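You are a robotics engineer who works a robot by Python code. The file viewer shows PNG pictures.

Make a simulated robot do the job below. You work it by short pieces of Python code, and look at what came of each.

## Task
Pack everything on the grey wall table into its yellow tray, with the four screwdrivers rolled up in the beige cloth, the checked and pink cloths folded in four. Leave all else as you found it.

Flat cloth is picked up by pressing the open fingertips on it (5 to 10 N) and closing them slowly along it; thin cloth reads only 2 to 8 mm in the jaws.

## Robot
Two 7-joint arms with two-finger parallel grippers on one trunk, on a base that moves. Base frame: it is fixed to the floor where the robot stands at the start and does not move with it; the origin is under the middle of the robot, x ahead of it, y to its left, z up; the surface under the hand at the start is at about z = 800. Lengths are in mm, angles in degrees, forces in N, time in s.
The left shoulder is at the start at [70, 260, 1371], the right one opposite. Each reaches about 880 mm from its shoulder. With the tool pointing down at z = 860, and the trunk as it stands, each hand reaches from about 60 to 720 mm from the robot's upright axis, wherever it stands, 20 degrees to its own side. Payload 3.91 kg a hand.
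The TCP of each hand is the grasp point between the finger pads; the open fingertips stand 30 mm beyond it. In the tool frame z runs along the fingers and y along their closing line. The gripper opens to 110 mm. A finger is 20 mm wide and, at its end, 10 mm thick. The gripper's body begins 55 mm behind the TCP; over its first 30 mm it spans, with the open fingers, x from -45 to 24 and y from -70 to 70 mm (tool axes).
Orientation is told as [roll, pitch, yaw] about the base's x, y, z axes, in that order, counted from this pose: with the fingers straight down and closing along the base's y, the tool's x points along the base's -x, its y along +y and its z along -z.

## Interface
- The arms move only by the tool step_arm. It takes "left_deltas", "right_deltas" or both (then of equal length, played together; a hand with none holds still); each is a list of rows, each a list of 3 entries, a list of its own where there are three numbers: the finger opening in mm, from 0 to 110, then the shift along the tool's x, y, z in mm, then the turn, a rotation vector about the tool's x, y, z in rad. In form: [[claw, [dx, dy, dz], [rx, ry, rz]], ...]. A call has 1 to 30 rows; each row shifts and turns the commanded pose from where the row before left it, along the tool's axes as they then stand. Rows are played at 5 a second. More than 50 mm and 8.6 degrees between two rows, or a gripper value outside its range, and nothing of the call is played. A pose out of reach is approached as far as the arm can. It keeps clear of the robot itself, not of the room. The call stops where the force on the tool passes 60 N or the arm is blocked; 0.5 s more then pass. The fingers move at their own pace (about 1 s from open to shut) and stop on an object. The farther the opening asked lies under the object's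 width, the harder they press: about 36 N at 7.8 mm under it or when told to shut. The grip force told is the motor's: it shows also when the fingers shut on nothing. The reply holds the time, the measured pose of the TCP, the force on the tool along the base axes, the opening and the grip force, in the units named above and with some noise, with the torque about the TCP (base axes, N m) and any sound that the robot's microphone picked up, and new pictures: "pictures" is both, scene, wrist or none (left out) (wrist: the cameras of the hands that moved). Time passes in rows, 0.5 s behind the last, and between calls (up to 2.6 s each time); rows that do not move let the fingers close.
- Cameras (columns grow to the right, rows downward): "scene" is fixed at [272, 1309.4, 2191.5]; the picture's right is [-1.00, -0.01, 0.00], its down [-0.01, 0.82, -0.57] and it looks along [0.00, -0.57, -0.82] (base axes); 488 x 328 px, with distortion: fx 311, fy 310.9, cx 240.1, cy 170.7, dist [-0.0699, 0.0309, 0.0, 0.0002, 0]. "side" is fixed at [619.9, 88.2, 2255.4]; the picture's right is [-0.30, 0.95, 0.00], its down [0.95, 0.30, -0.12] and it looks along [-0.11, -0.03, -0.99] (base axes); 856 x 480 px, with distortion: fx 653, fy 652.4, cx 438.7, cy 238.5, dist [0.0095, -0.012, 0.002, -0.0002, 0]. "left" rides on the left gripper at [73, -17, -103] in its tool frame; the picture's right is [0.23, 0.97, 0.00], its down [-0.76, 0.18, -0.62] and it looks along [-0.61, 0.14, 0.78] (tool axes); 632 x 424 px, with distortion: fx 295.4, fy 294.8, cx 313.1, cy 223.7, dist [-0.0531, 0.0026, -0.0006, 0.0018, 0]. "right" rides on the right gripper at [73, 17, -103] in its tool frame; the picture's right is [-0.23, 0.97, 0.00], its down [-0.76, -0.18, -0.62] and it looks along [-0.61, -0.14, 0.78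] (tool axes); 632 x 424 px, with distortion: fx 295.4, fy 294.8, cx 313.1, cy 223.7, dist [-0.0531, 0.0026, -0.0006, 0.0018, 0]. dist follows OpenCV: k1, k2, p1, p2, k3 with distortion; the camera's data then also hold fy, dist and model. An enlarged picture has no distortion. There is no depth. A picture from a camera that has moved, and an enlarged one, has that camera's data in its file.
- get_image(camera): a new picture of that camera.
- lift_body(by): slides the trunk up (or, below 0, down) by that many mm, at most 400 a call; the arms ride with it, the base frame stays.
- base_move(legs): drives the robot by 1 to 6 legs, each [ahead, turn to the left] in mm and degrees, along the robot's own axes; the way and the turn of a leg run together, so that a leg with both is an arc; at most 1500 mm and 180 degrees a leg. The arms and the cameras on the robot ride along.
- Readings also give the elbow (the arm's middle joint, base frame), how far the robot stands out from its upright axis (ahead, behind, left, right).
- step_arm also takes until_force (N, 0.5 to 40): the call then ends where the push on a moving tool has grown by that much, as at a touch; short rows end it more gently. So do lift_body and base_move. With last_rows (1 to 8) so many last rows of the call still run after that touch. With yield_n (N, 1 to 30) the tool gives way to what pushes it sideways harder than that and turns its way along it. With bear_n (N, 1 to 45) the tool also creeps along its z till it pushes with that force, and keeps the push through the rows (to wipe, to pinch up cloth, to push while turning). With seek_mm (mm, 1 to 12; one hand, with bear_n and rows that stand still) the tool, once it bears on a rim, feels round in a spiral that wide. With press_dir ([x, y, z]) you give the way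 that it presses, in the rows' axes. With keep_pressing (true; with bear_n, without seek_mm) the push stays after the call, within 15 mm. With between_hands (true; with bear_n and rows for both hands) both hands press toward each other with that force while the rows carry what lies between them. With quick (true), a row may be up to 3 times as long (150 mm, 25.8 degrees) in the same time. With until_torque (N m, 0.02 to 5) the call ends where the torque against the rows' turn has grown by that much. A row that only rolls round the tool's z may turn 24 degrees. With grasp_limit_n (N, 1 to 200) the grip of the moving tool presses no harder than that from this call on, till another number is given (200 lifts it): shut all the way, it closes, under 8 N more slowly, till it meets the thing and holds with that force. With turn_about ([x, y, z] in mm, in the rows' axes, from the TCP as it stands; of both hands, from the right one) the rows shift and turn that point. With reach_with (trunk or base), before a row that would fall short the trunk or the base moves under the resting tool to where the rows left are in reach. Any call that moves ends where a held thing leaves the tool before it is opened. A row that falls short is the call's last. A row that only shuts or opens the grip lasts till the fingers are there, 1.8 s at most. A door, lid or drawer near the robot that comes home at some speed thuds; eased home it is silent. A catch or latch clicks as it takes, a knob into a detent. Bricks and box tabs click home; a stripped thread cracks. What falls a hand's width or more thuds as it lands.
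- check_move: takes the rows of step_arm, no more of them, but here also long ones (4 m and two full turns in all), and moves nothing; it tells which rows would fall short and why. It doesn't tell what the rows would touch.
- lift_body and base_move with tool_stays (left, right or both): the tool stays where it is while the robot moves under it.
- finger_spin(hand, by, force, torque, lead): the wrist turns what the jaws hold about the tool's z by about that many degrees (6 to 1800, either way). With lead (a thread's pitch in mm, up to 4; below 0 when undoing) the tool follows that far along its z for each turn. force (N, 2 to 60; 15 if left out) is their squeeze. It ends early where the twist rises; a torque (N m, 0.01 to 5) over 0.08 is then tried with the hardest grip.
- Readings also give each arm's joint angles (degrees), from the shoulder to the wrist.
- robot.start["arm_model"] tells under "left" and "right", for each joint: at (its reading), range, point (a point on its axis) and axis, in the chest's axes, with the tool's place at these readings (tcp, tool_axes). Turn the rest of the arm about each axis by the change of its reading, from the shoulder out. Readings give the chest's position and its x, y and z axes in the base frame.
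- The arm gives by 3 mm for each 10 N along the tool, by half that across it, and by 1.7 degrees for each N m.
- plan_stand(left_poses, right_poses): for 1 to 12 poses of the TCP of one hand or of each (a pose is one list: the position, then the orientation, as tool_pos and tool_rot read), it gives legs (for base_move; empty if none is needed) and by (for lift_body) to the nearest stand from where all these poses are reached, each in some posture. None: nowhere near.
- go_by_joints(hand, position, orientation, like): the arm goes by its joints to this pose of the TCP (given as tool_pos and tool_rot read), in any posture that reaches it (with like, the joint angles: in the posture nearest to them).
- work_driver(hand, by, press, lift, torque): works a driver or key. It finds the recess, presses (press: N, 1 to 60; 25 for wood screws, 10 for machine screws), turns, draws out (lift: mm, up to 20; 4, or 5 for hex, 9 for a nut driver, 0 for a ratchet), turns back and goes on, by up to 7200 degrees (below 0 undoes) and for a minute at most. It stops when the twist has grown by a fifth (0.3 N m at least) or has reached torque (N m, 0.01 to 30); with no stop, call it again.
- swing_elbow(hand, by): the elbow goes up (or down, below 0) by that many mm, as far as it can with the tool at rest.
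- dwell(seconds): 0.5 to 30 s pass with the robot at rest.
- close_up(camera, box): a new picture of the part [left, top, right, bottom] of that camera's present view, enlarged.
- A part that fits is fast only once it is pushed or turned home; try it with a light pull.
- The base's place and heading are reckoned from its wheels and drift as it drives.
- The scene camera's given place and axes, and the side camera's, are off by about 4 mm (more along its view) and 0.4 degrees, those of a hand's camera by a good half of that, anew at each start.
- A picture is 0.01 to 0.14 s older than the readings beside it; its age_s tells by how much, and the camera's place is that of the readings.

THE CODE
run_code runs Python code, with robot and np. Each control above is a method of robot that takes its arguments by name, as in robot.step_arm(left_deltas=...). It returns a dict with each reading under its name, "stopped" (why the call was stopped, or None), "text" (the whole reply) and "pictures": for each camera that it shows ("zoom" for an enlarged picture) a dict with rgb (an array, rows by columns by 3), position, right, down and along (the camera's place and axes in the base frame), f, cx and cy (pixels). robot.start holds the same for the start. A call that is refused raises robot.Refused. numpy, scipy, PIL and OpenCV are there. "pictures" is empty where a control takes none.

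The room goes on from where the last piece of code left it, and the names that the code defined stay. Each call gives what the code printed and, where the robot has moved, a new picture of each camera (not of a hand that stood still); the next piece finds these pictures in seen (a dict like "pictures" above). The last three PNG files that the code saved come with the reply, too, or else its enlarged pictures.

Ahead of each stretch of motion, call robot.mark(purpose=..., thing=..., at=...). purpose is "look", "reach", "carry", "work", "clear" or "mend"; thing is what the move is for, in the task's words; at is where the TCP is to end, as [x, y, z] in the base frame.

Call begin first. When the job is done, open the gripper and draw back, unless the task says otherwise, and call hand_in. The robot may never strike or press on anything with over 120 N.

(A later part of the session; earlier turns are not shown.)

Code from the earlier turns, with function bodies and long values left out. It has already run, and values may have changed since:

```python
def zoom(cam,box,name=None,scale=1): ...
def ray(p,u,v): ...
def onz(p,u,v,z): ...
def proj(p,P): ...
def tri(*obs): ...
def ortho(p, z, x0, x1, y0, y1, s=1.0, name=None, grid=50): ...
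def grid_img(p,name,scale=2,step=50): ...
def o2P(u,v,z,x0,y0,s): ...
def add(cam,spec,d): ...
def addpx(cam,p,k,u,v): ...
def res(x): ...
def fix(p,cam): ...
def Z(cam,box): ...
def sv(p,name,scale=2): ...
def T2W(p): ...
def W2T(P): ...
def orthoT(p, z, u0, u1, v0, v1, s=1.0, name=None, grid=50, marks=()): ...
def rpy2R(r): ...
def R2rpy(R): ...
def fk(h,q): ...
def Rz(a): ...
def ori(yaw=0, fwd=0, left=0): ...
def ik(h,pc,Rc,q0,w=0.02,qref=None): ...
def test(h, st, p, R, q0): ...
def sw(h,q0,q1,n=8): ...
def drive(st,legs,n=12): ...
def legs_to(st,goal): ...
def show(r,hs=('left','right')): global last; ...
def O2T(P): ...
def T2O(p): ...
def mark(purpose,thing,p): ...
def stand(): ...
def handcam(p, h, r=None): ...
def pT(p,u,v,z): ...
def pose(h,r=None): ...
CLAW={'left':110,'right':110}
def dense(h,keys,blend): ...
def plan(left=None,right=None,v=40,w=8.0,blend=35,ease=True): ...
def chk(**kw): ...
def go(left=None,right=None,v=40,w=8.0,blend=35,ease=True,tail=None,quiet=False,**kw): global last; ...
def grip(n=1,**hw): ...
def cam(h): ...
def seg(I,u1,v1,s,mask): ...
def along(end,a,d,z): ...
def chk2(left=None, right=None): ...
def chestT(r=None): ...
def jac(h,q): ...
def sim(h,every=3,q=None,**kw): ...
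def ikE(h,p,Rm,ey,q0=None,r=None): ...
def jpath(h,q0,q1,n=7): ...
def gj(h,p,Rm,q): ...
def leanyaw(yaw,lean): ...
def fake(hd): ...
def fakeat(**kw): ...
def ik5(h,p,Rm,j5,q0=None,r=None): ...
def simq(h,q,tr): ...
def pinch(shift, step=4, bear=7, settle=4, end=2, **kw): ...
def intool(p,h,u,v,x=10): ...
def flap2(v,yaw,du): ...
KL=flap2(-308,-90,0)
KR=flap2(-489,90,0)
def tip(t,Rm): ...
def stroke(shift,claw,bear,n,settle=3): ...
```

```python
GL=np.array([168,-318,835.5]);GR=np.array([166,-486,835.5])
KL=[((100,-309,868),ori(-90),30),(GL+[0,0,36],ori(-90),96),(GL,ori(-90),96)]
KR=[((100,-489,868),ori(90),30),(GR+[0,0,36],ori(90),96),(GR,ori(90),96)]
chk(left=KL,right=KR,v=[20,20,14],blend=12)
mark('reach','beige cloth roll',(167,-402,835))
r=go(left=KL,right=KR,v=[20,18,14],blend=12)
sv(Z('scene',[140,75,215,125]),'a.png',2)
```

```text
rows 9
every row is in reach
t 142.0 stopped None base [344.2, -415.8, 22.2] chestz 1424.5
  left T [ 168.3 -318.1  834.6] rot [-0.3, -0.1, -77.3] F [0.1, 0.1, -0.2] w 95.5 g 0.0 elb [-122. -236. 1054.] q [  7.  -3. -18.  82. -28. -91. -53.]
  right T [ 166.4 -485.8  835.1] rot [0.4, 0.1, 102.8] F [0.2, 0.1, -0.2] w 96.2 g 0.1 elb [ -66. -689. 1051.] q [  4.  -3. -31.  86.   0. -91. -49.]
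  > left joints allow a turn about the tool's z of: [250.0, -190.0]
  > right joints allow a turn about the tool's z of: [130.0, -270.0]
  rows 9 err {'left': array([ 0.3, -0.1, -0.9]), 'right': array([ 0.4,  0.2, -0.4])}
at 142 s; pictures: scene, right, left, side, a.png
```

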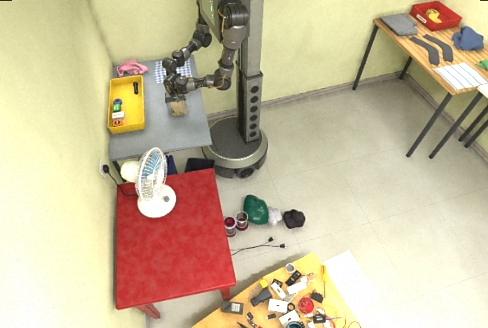

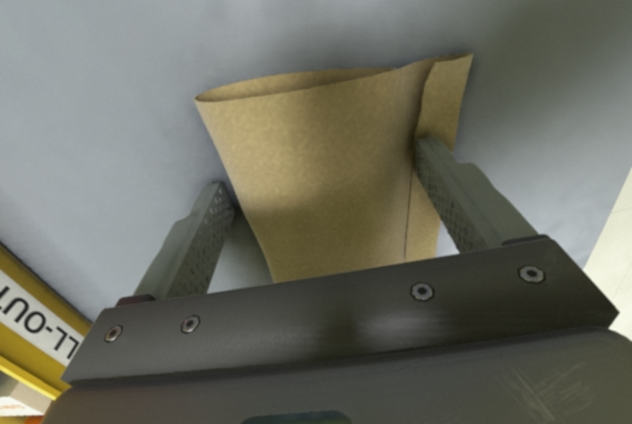

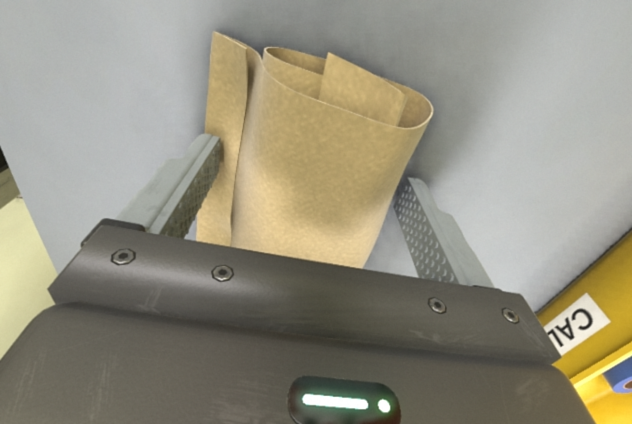

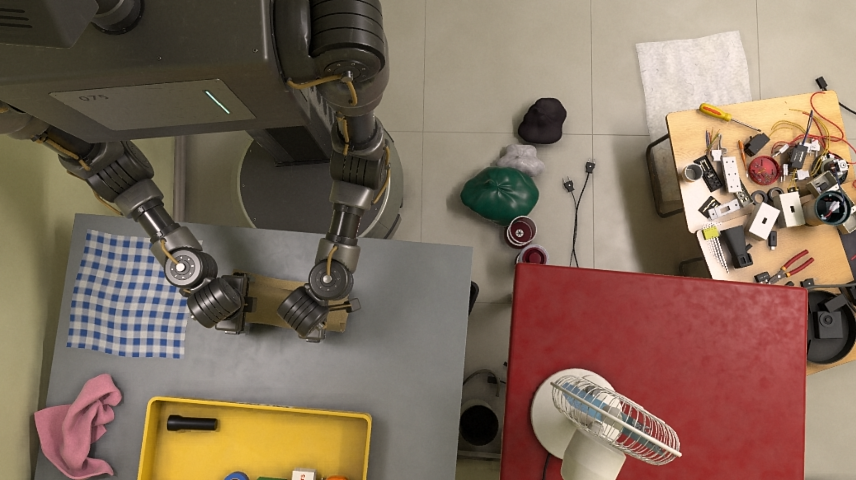

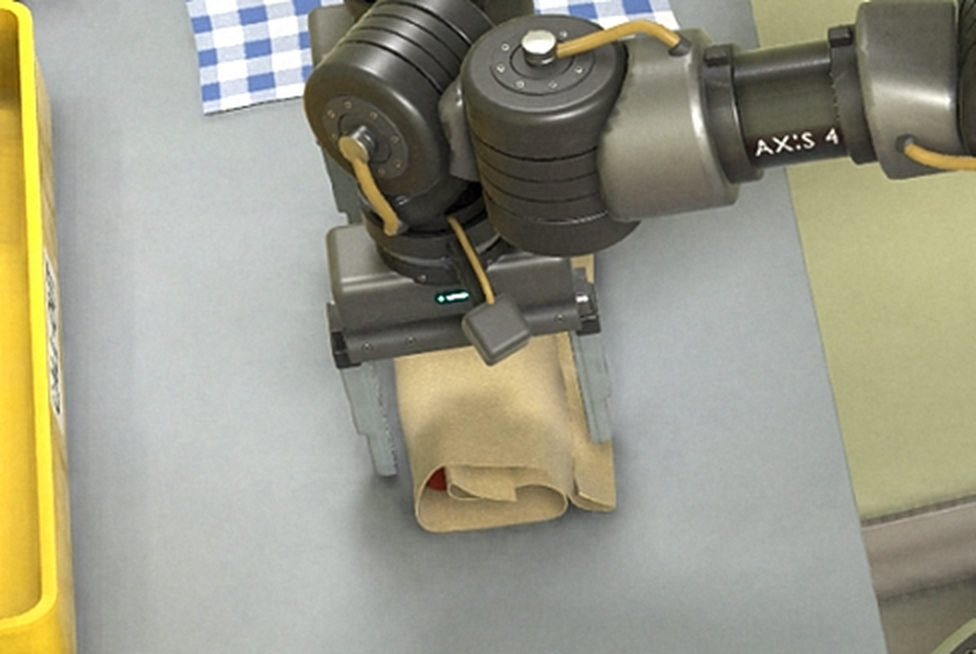

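```python
rows=[[c,[0,0,0],[0,0,0]] for c in (86,77,68,60,52,44,36,28,28)]
r=show(robot.step_arm(left_deltas=rows,right_deltas=rows,grasp_limit_n=16));CLAW.update(left=28,right=28)
sv(Z('scene',[140,75,215,125]),'a.png',2)
```

```text
t 151.4 stopped None base [344.2, -415.8, 22.2] chestz 1424.6
  left T [ 168.4 -317.6  834.9] rot [-0.1, -0.3, -77.4] F [0.9, 0.8, 2.1] w 52.7 g 14.3 elb [-123. -236. 1054.] q [  7.  -3. -18.  83. -29. -90. -53.]
  right T [ 165.8 -485.6  835.3] rot [0.5, 0.1, 102.8] F [-0.2, -0.7, 0.2] w 45.9 g 13.9 elb [ -66. -689. 1051.] q [  4.  -3. -31.  86.   0. -92. -49.]
  > left joints allow a turn about the tool's z of: [250.0, -190.0]
  > right joints allow a turn about the tool's z of: [130.0, -270.0]
at 151 s; pictures: scene, right, left, side, a.png
```

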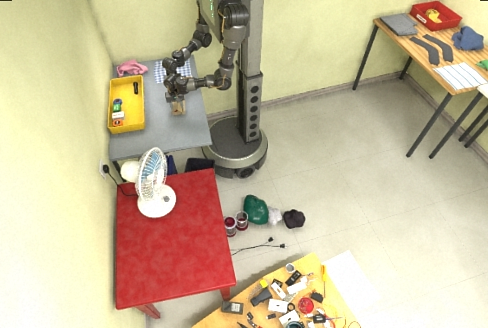

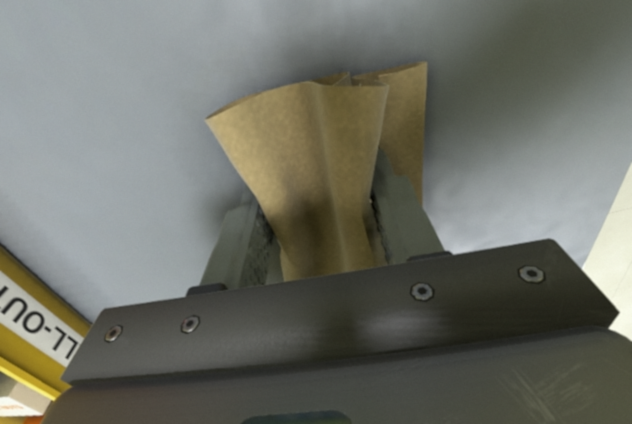

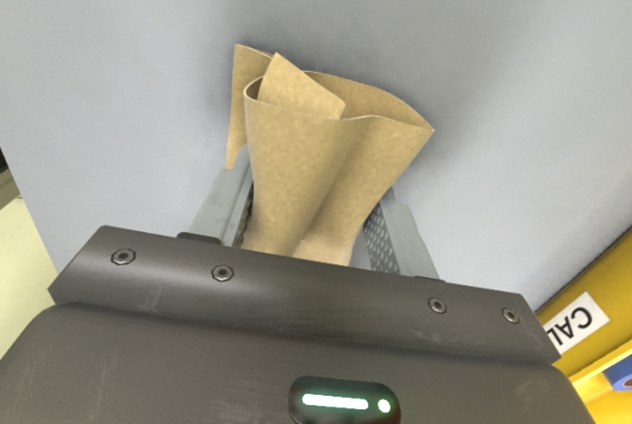

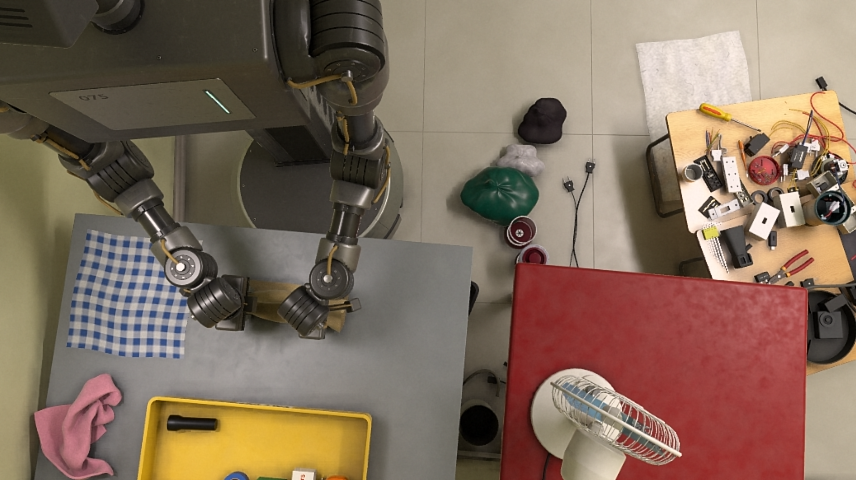

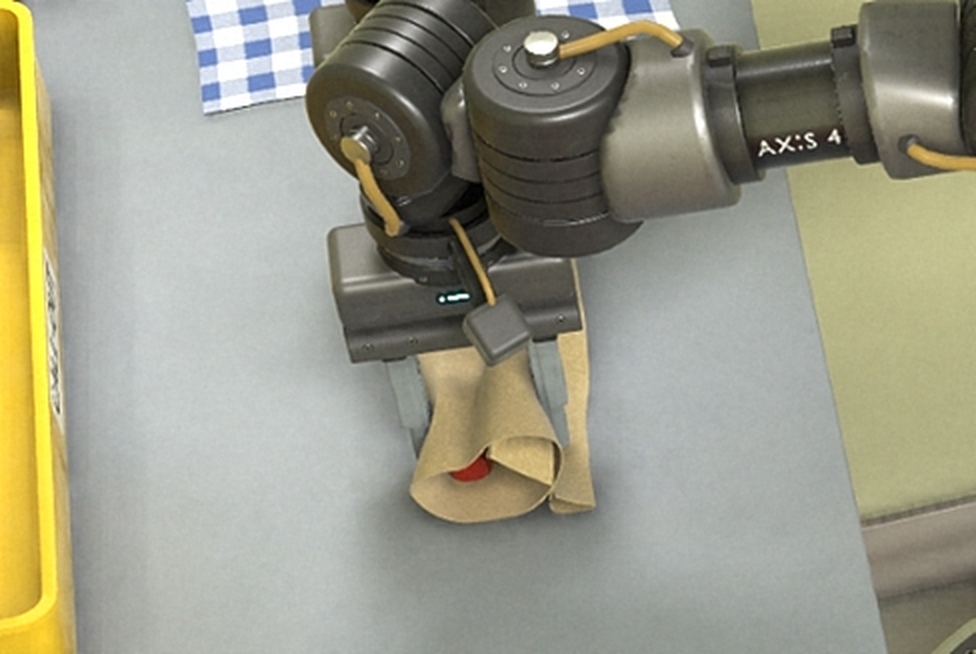

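```python
def both(u,z,lean,dv=0,cl=None): return dict(left=(np.array([u+1,-318+dv,z]),ori(-90,lean),cl),right=(np.array([u-1,-486+dv,z]),ori(90,lean),cl))
def K2h(*ks): return dict(left=[k['left'] for k in ks],right=[k['right'] for k in ks])
ks=K2h(both(175,895,2),both(250,935,8,15))
chk(**ks,v=20)
mark('carry','beige cloth roll',(435,-342,840))
r=go(**ks,v=[16,25],blend=25)
sv(Z('scene',[130,65,205,115]),'a.png',2)
```

```text
rows 9
every row is in reach
t 153.3 stopped stopped in row 8 (left hand): the held thing left the tool; the commanded pose is now the measured one base [344.2, -415.8, 22.2] chestz 1424.5
  left T [ 233.7 -307.4  924.9] rot [6.1, 0.5, -77.4] F [0.2, 0.0, -0.4] w 29.2 g 0.0 elb [ -82. -254. 1066.] q [  13.   -7.  -12.   90.  -30. -100.  -57.]
  right T [ 230.9 -475.3  924.5] rot [-6.6, 0.1, 102.5] F [0.1, -0.2, -1.9] w 44.5 g 13.2 elb [ -17. -684. 1061.] q [  12.   -2.  -32.   94.   -1. -101.  -47.]
  > left joints allow a turn about the tool's z of: [30.0, -300.0]
  > right joints allow a turn about the tool's z of: [270.0, -100.0]
  > stopped in row 8 (left hand): the held thing left the tool; the commanded pose is now the measured one
  rows 9 err {'left': array([-17.3,  -4.4, -10.1]), 'right': array([-18.1,  -4.3, -10.5])}
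Traceback (most recent call last):
  File "code65", line 6, in <module>
    r=go(**ks,v=[16,25],blend=25)
  File "code15", line 58, in go
    if r['stopped'] and 'until_force' not in kw: raise RuntimeError('stopped: '+str(r['stopped']))
                                                 ^^^^^^^^^^^^^^^^^^^^^^^^^^^^^^^^^^^^^^^^^^^^^^^^^
RuntimeError: stopped: stopped in row 8 (left hand): the held thing left the tool; the commanded pose is now the measured one
at 153 s; pictures: scene, right, left, side
```

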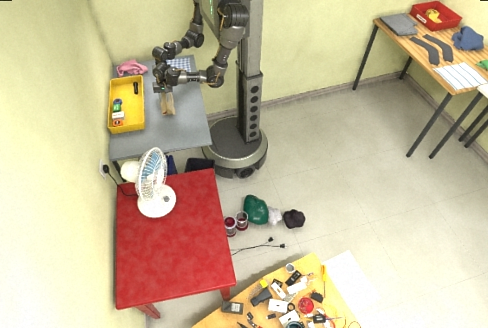

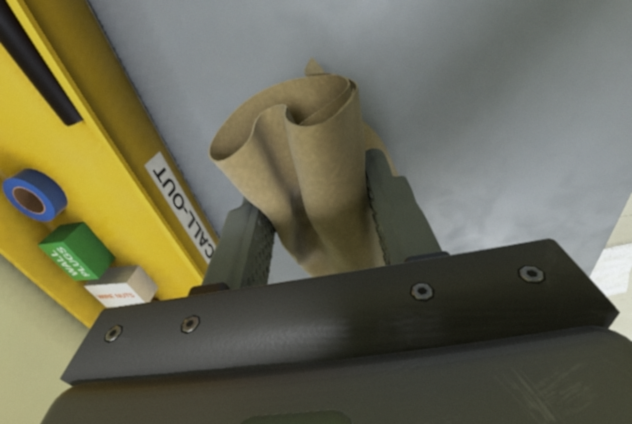

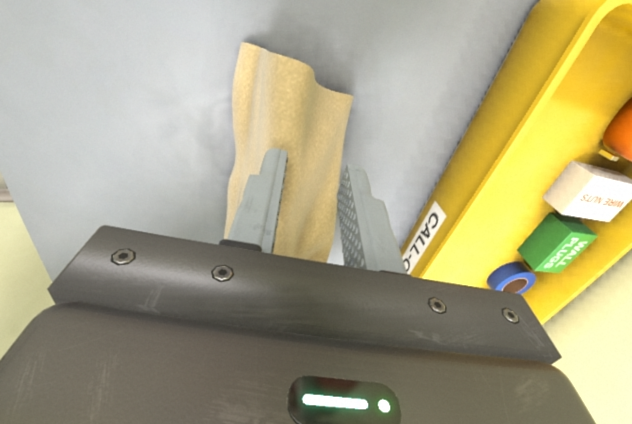

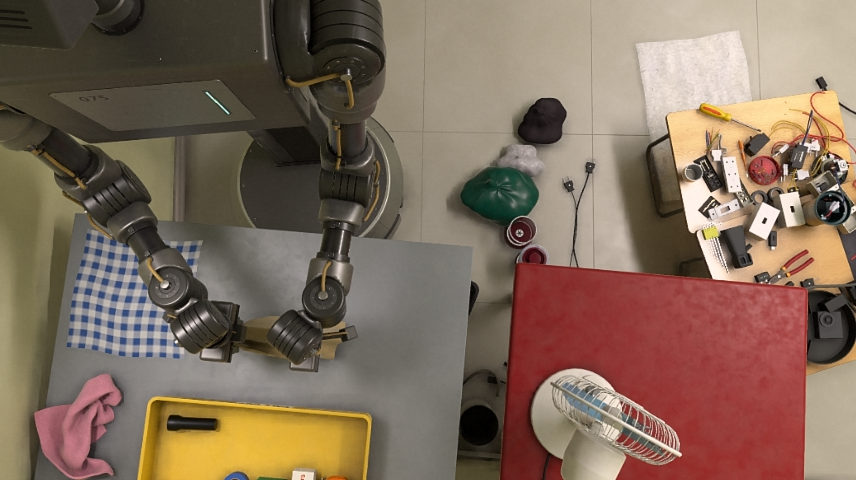

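```python
sv(Z('scene',[135,75,200,125]),'a.png',2)
sv(Z('side',[200,280,370,400]),'b.png',1.3)
sv(Z('left',[170,10,430,270]),'c.png',1.5)
```

```text
at 154 s; pictures: a.png, b.png, c.png
```

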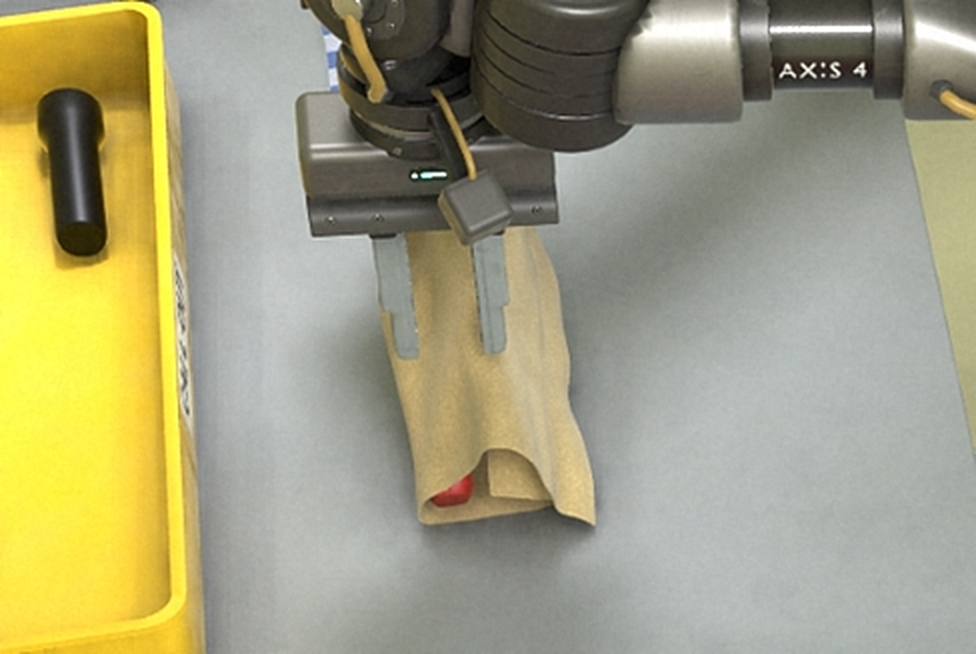

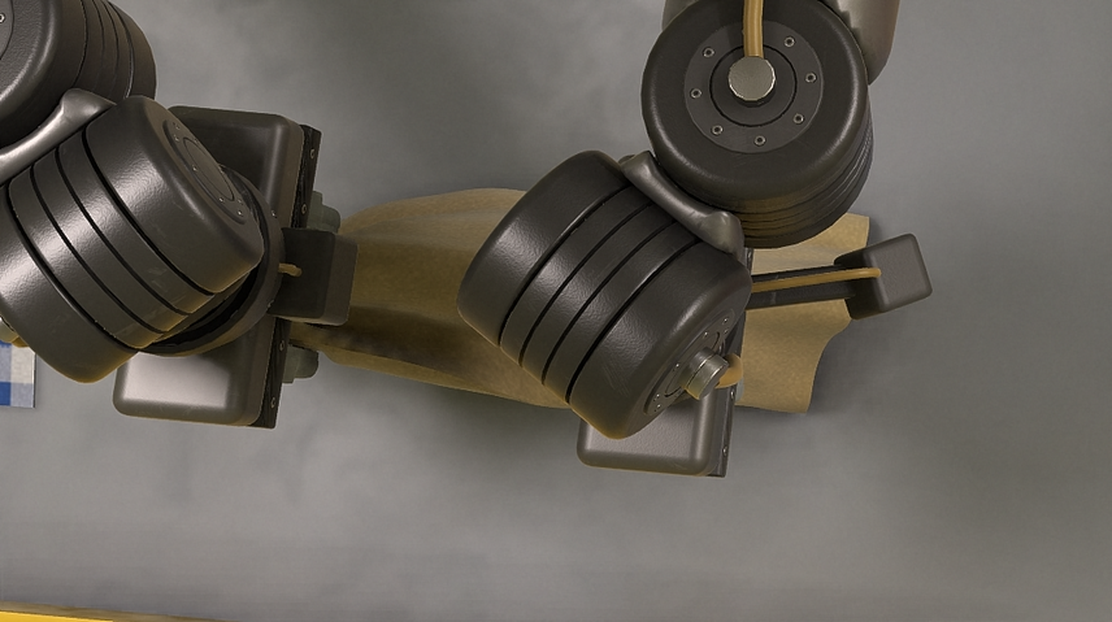

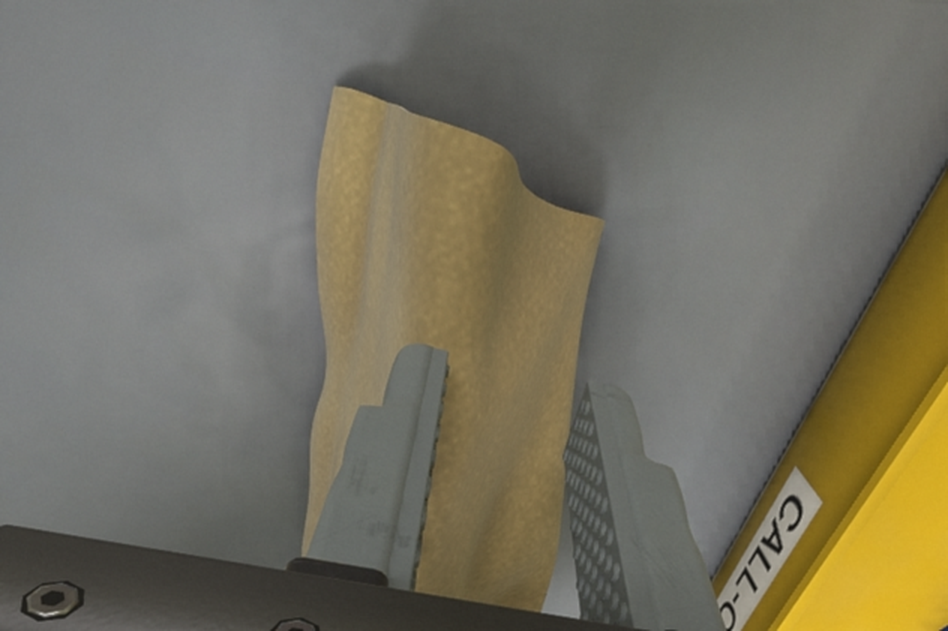

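```python
za=Z('scene',[135,75,200,125]);zb=Z('side',[200,280,370,400]);Lp=cam('left')
def triT(*o):
    X,e=tri(*o);return W2T(X).round(1),e
print('far corner',triT((za,421/2,520/2),(zb,807/1.3,412/1.3),(Lp,352,96)))
print('tail corner',triT((za,595/2,525/2),(zb,868/1.3,216/1.3),(Lp,243,42)))
sv(Z('right',[170,30,470,290]),'a.png',1.5)
```

```text
far corner (array([ 271.9, -285.2,  804.4]), [0.6, 1.5, 1.6])
tail corner (array([ 189.4, -268. ,  799.5]), [0.9, 1.1, 1.6])
at 154 s; pictures: a.png
```

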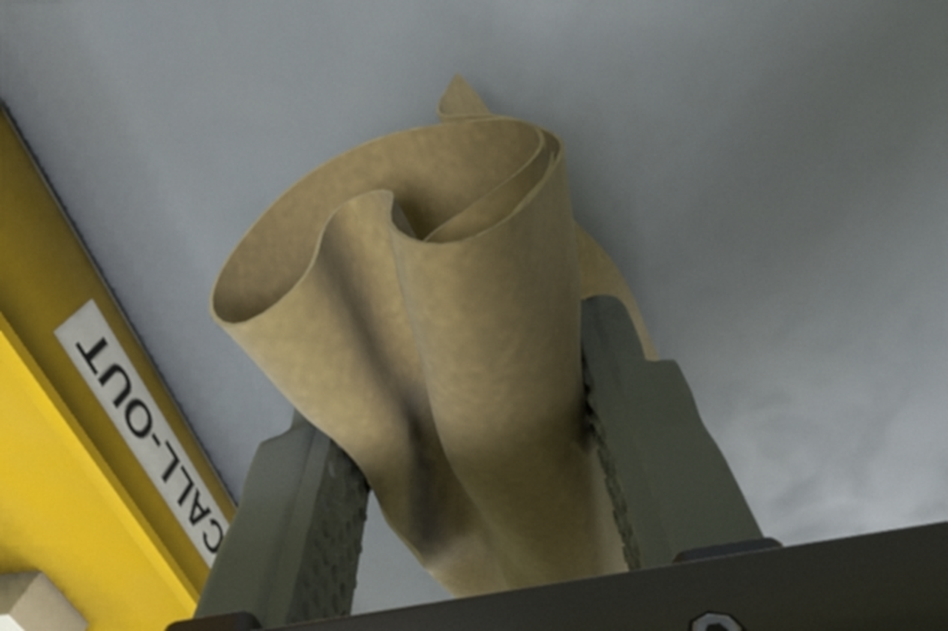

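```python
mark('mend','beige cloth roll',(233,-494,836))
r=go(left=[((240,-312,912),ori(-90,3),70),((240,-318,885),ori(-90,0),104)],right=[((232,-487,885),ori(90,3)),((233,-494,836.5),ori(90,0))],v=[16,14],blend=20)
sv(Z('scene',[135,75,200,125]),'a.png',2)
orthoT(cam('left'),812,150,330,-420,-230,4,'b.png',marks=[pose('left')[0]])
```

```text
t 156.2 stopped None base [344.2, -415.8, 22.2] chestz 1424.6
  left T [ 238.8 -318.3  885.3] rot [0.1, 0.1, -77.4] F [0.3, 0.2, -0.1] w 103.7 g 0.0 elb [ -58. -252. 1075.] q [ 17.  -7. -14.  77. -28. -96. -56.]
  right T [ 232.7 -493.3  838.4] rot [-0.2, -0.1, 102.7] F [-0.2, 0.2, 4.6] w 44.2 g 13.8 elb [ -21. -671. 1062.] q [ 11.  -5. -24.  77.  -3. -89. -53.]
  > left joints allow a turn about the tool's z of: [160.0, -190.0]
  > right joints allow a turn about the tool's z of: [70.0, -260.0]
  rows 8 err {'left': array([-1.2, -0.3,  0.3]), 'right': array([-0.3,  0.7,  1.9])}
at 156 s; pictures: scene, right, left, side, a.png, b.png
```

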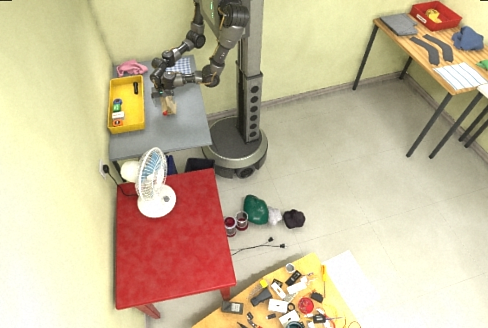

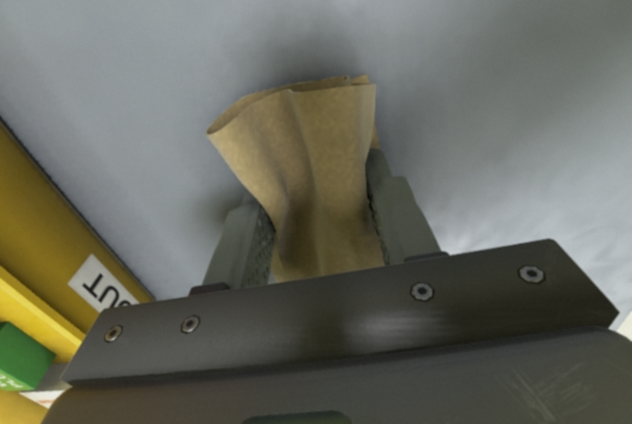

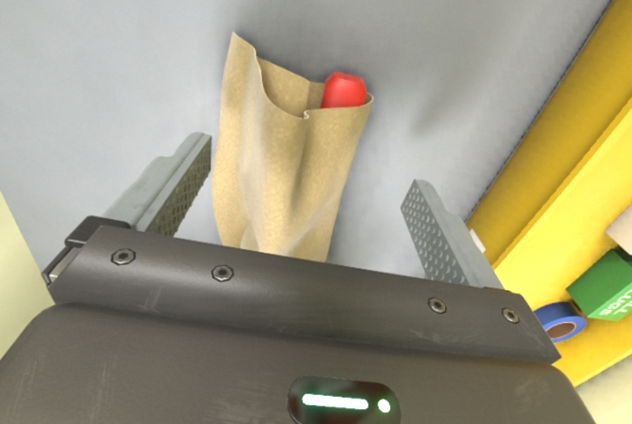

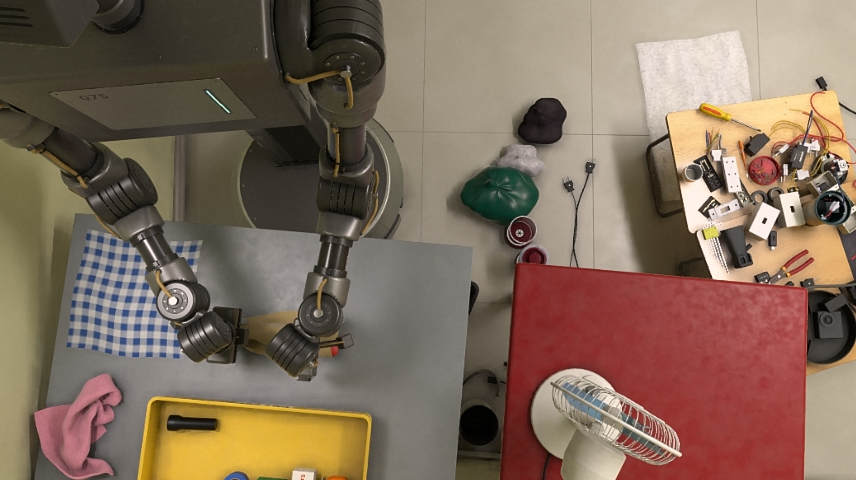

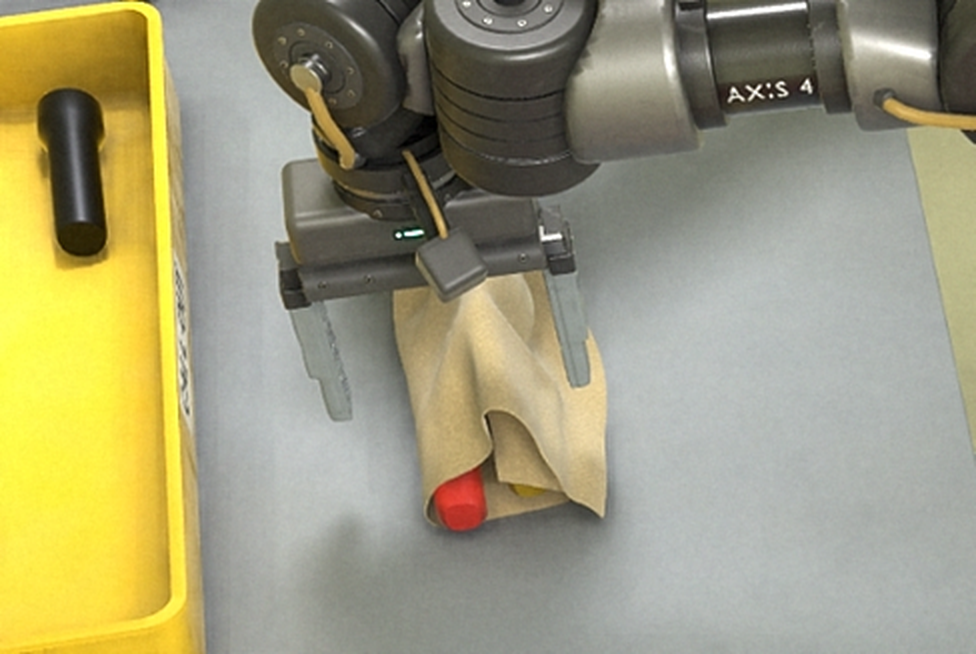

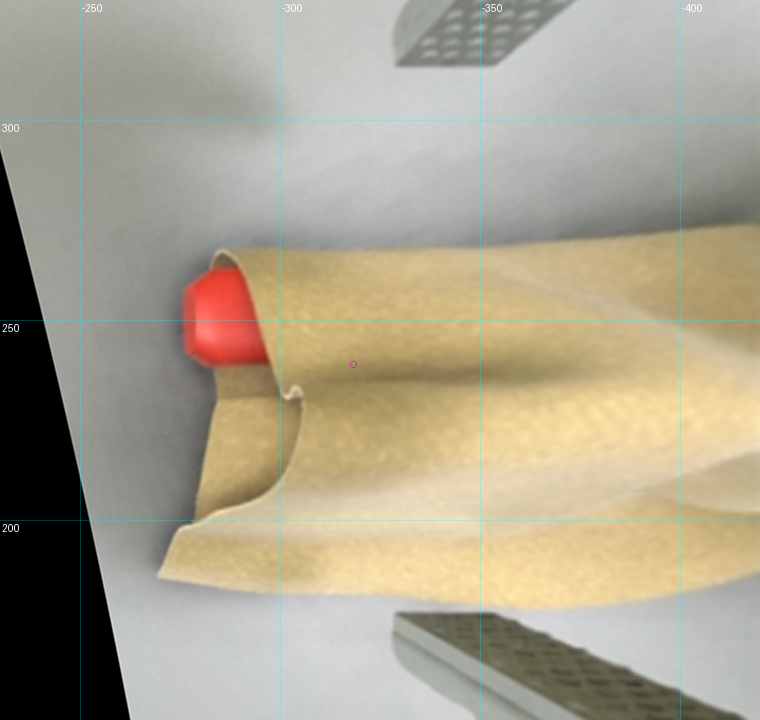

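```python
mark('mend','beige cloth roll',(233,-318,833))
go(left=[((233,-318,833),ori(-90),104)],v=16,quiet=True)
r=show(robot.step_arm(left_deltas=[[0,[0,0,0],[0,0,0]]],right_deltas=[[0,[0,0,0],[0,0,0]]],grasp_limit_n=34));CLAW.update(left=0,right=0)
sv(Z('scene',[135,75,200,125]),'a.png',2)
```

```text
rows 5 err {'left': array([ 0.5, -0.1,  0.3])}
t 159.9 stopped None base [344.2, -415.8, 22.2] chestz 1424.6
  left T [ 233.7 -318.1  835.1] rot [0.1, 0.1, -77.1] F [0.6, 0.5, 3.7] w 29.2 g 35.5 elb [ -55. -235. 1075.] q [ 18.  -4. -19.  68. -26. -86. -54.]
  right T [ 232.7 -494.2  837.7] rot [-0.3, -0.3, 102.5] F [0.7, 0.0, 2.7] w 26.5 g 35.6 elb [ -22. -672. 1062.] q [ 11.  -5. -24.  77.  -3. -89. -53.]
  > left joints allow a turn about the tool's z of: [240.0, -80.0]
  > right joints allow a turn about the tool's z of: [70.0, -260.0]
  > heard: thud
at 160 s; pictures: scene, right, left, side, a.png
```

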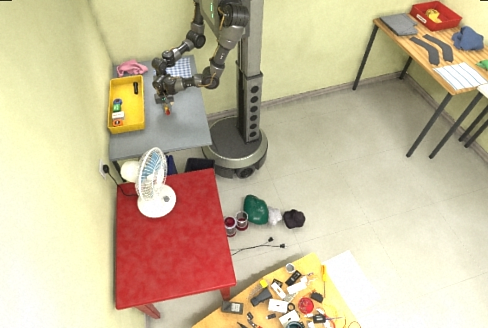

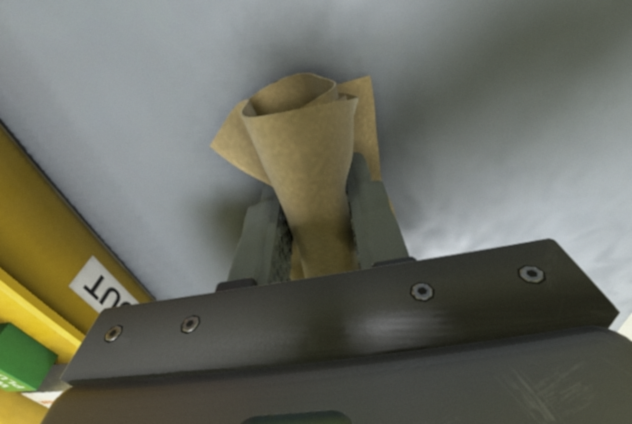

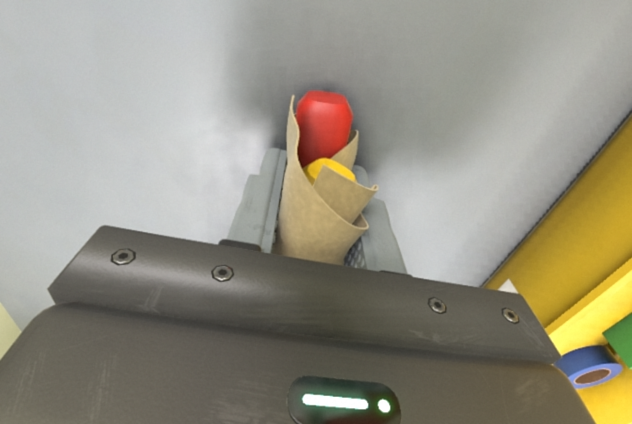

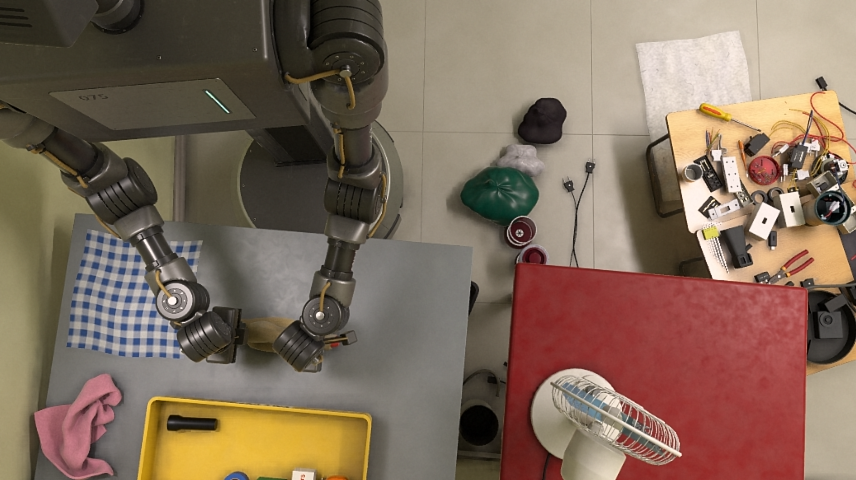

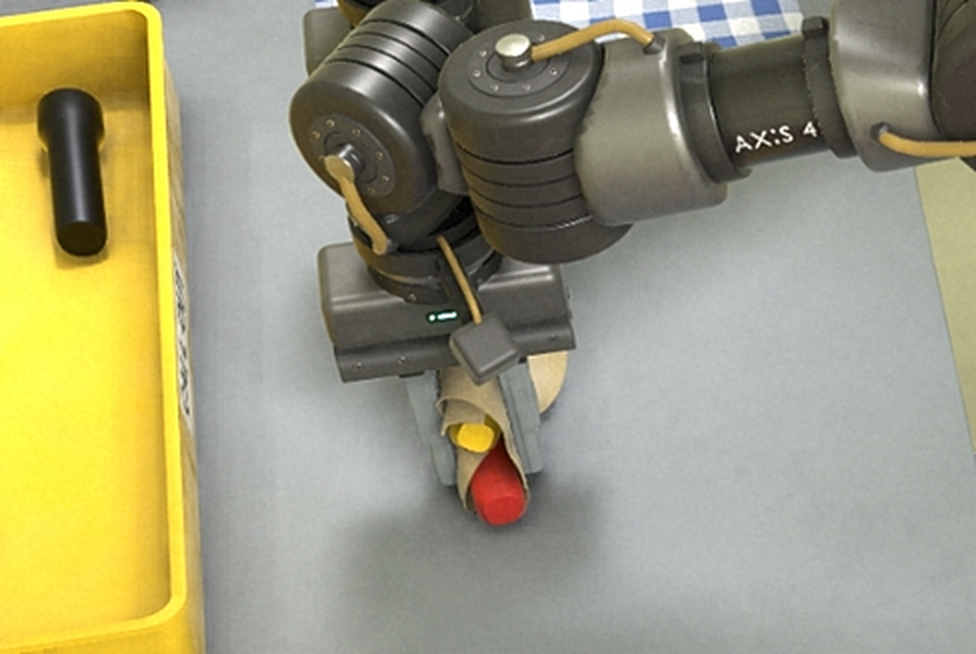

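```python
def both(u,z,lean,dv=0,cl=None,dz=2.5): return dict(left=(np.array([u,-318+dv,z]),ori(-90,lean),cl),right=(np.array([u,-494+dv,z+dz]),ori(90,lean),cl))
ks=K2h(both(222,880,0),both(135,880,8),both(165,846,14),both(184,836.5,15))
chk(**ks,v=20,blend=20)
mark('mend','beige cloth roll',(184,-406,837))
r=go(**ks,v=[16,25,14,10],blend=20)
sv(Z('scene',[140,75,215,125]),'a.png',2)
```

```text
rows 11
every row is in reach
t 162.7 stopped None base [344.1, -415.8, 22.2] chestz 1424.6
  left T [ 183.6 -317.7  835.6] rot [14.7, -0.3, -77.2] F [-0.1, 0.1, 0.2] w 28.9 g 34.5 elb [-131. -169. 1056.] q [  8.   8. -35.  88. -23. -75. -41.]
  right T [ 183.8 -493.6  838.6] rot [-14.8, 0.3, 102.8] F [-0.2, -0.3, 0.2] w 26.5 g 36.4 elb [ -29. -755. 1055.] q [  9.   9. -50.  90.   0. -82. -30.]
  > left joints allow a turn about the tool's z of: [250.0, -130.0]
  > right joints allow a turn about the tool's z of: [130.0, -280.0]
  rows 12 err {'left': array([-0.4,  0.3, -0.9]), 'right': array([-0.2,  0.4, -0.4])}
at 163 s; pictures: scene, right, left, side, a.png
```

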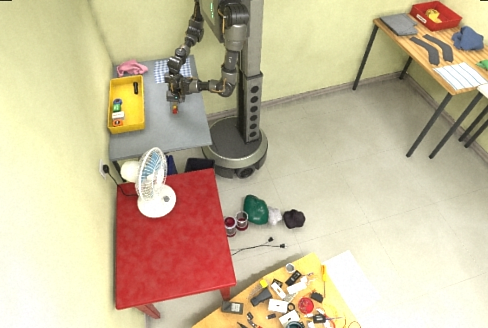

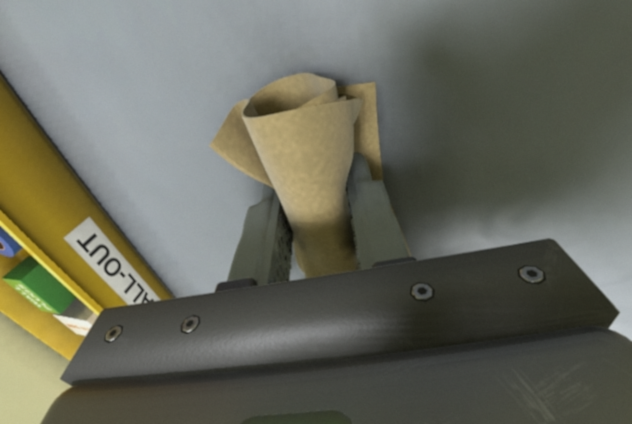

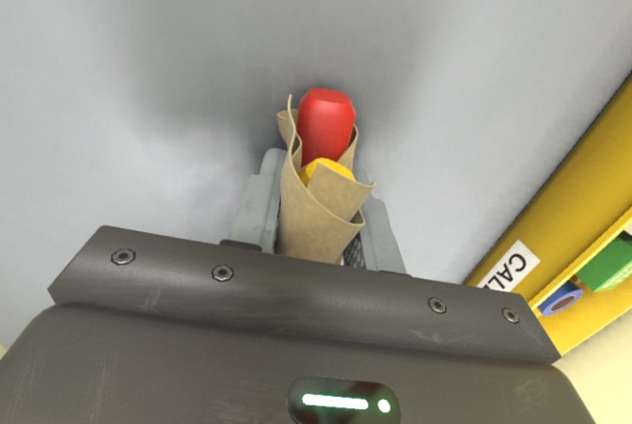

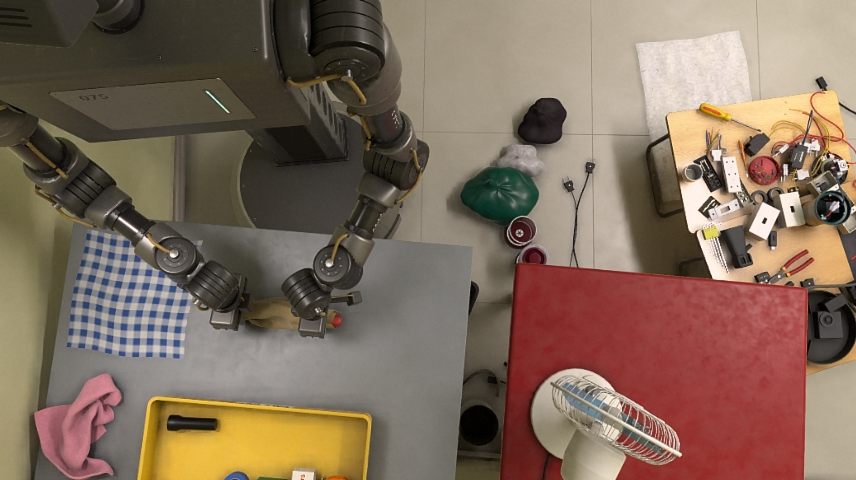

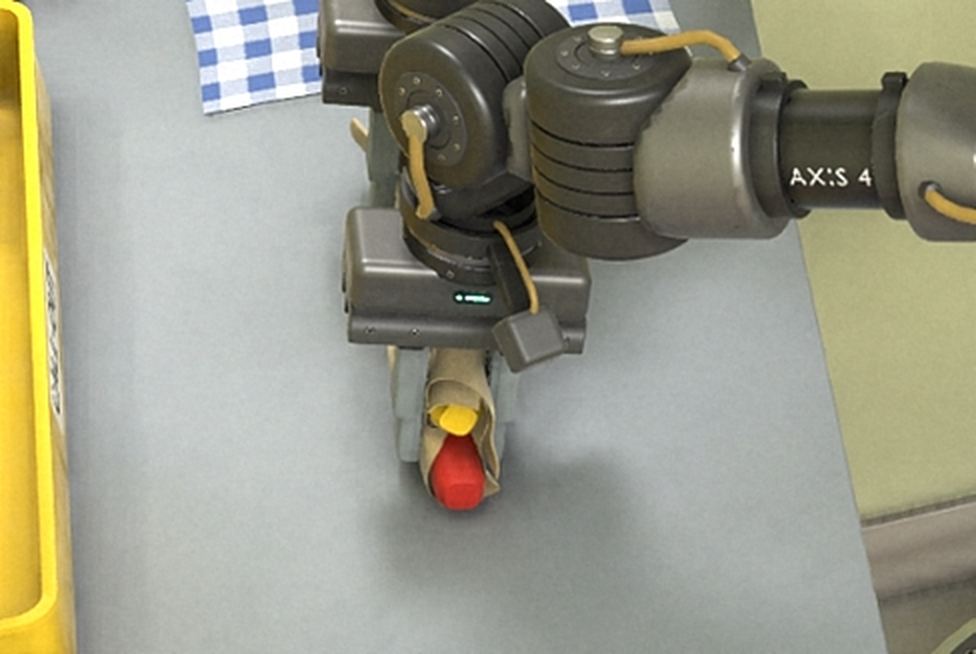

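```python
mark('mend','beige cloth roll',(140,-406,885))
ks=K2h(both(184,837,15,cl=32,dz=2),both(168,843,13,cl=66,dz=2),both(162,885,6,cl=66,dz=0),both(140,888,0,cl=36,dz=0))
r=go(**ks,v=[3,5,18,15],blend=8)
sv(Z('scene',[140,75,215,125]),'a.png',2)
orthoT(Z('side',[195,240,375,360]),813,50,280,-580,-220,3,'b.png',marks=[pose('left')[0],pose('right')[0]])
```

```text
t 165.3 stopped None base [344.2, -415.8, 22.2] chestz 1424.5
  left T [ 140.1 -318.4  886.3] rot [0.2, 0.1, -77.4] F [0.3, 0.1, -0.3] w 36.4 g 0.2 elb [-155. -265. 1051.] q [   1.   -7.  -12.   97.  -34. -102.  -54.]
  right T [ 139.8 -493.7  887.4] rot [0.1, 0.1, 102.9] F [0.1, -0.2, -0.3] w 35.7 g 0.1 elb [ -89. -703. 1047.] q [   1.   -2.  -32.  100.   -5. -102.  -44.]
  > left joints allow a turn about the tool's z of: [30.0, -40.0]
  > right joints allow a turn about the tool's z of: [20.0, -110.0]
  rows 10 err {'left': array([ 0.1, -0.4, -1.7]), 'right': array([-0.2,  0.3, -0.6])}
at 165 s; pictures: scene, right, left, side, a.png, b.png
```

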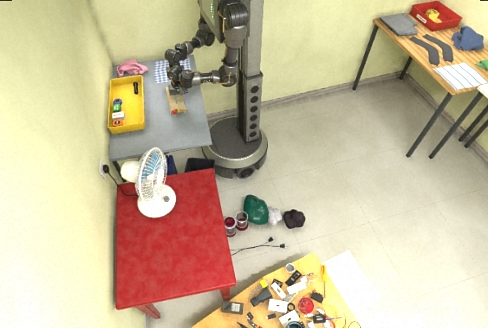

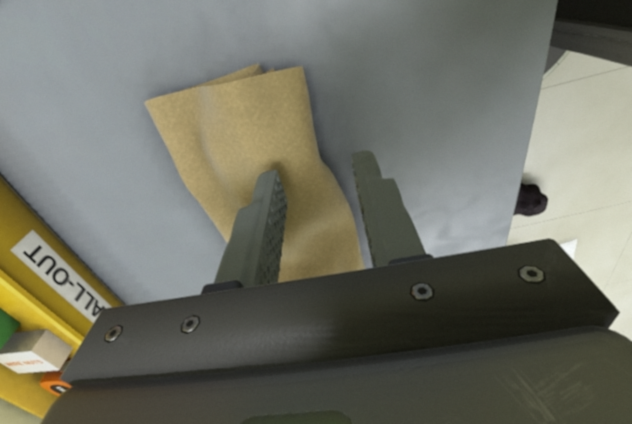

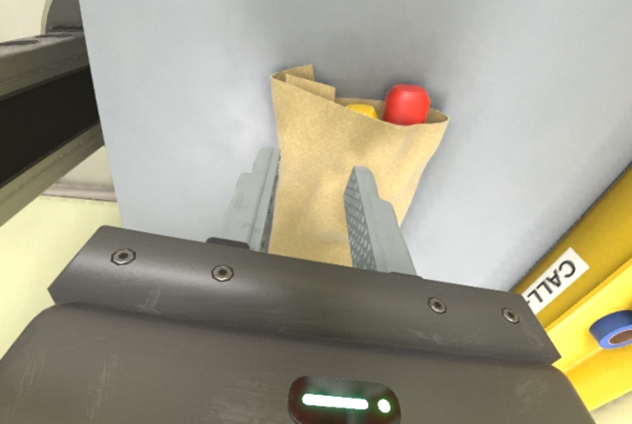

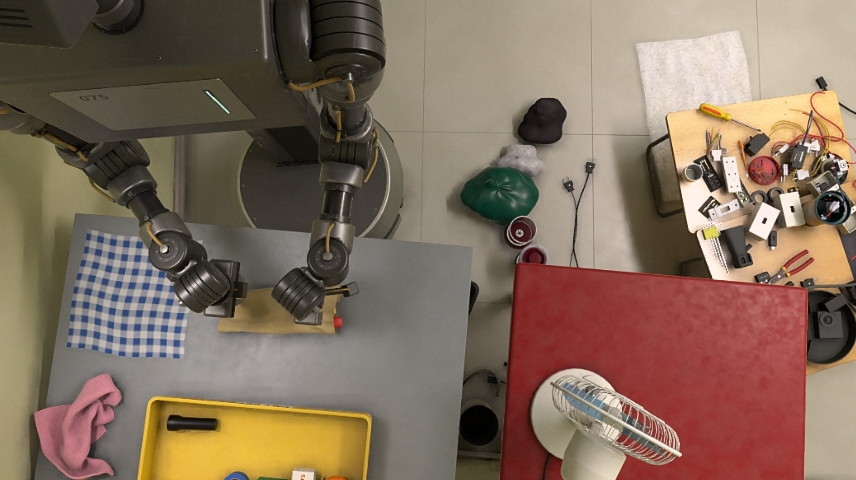

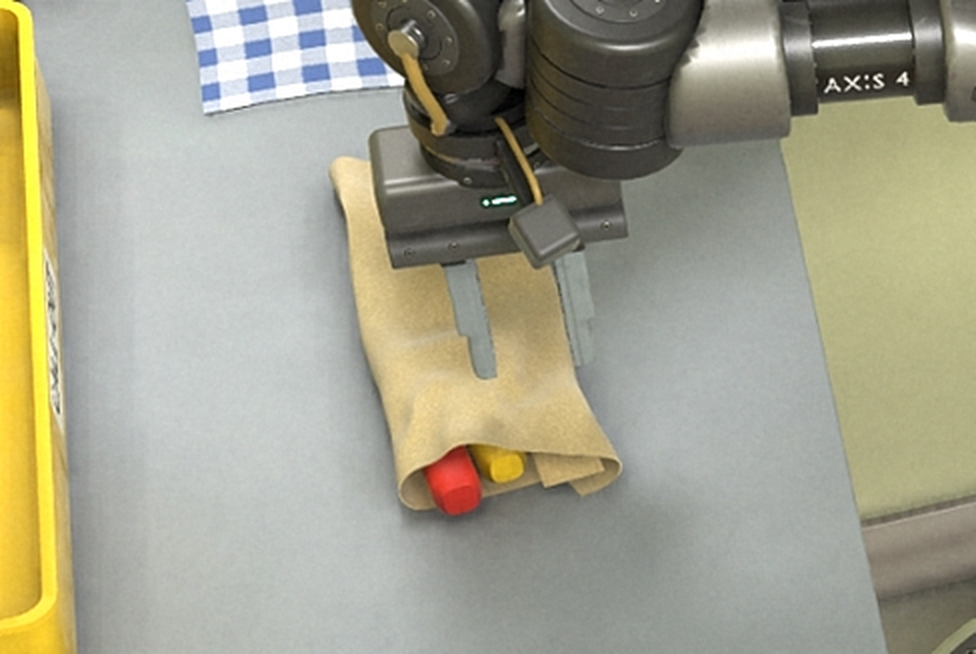

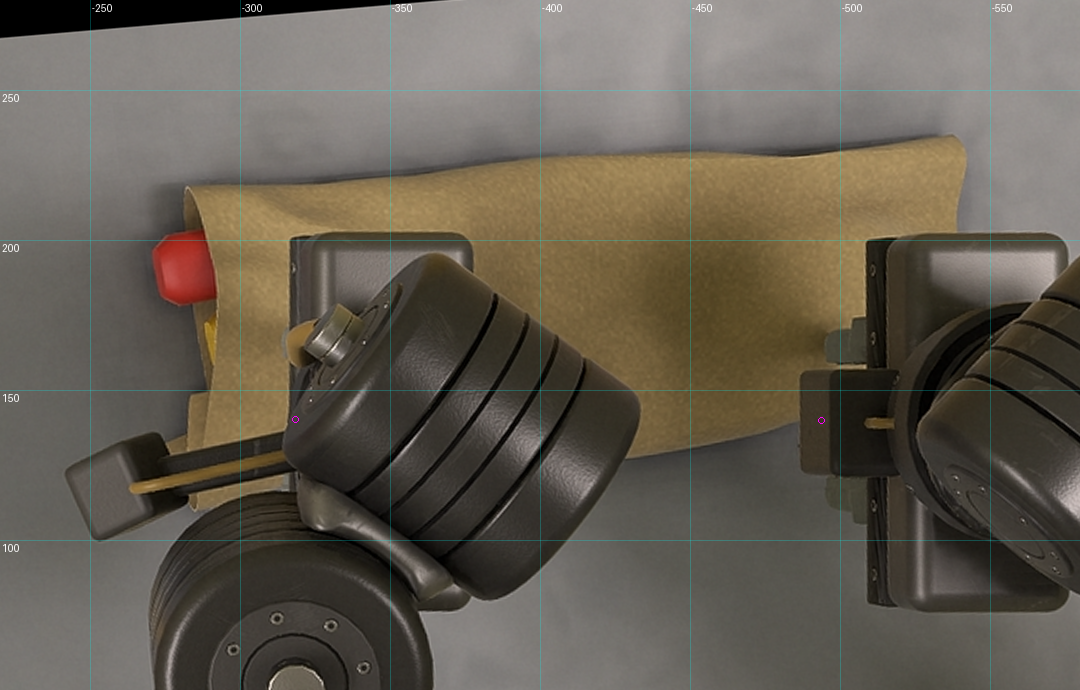

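```python
orthoT(cam('left'),803,80,260,-420,-250,5,'a.png',marks=[pose('left')[0]])
orthoT(cam('right'),803,80,260,-570,-400,5,'b.png',marks=[pose('right')[0]])
sv(Z('left',[240,40,470,160]),'c.png',1.8)
```

```text
at 165 s; pictures: a.png, b.png, c.png
```

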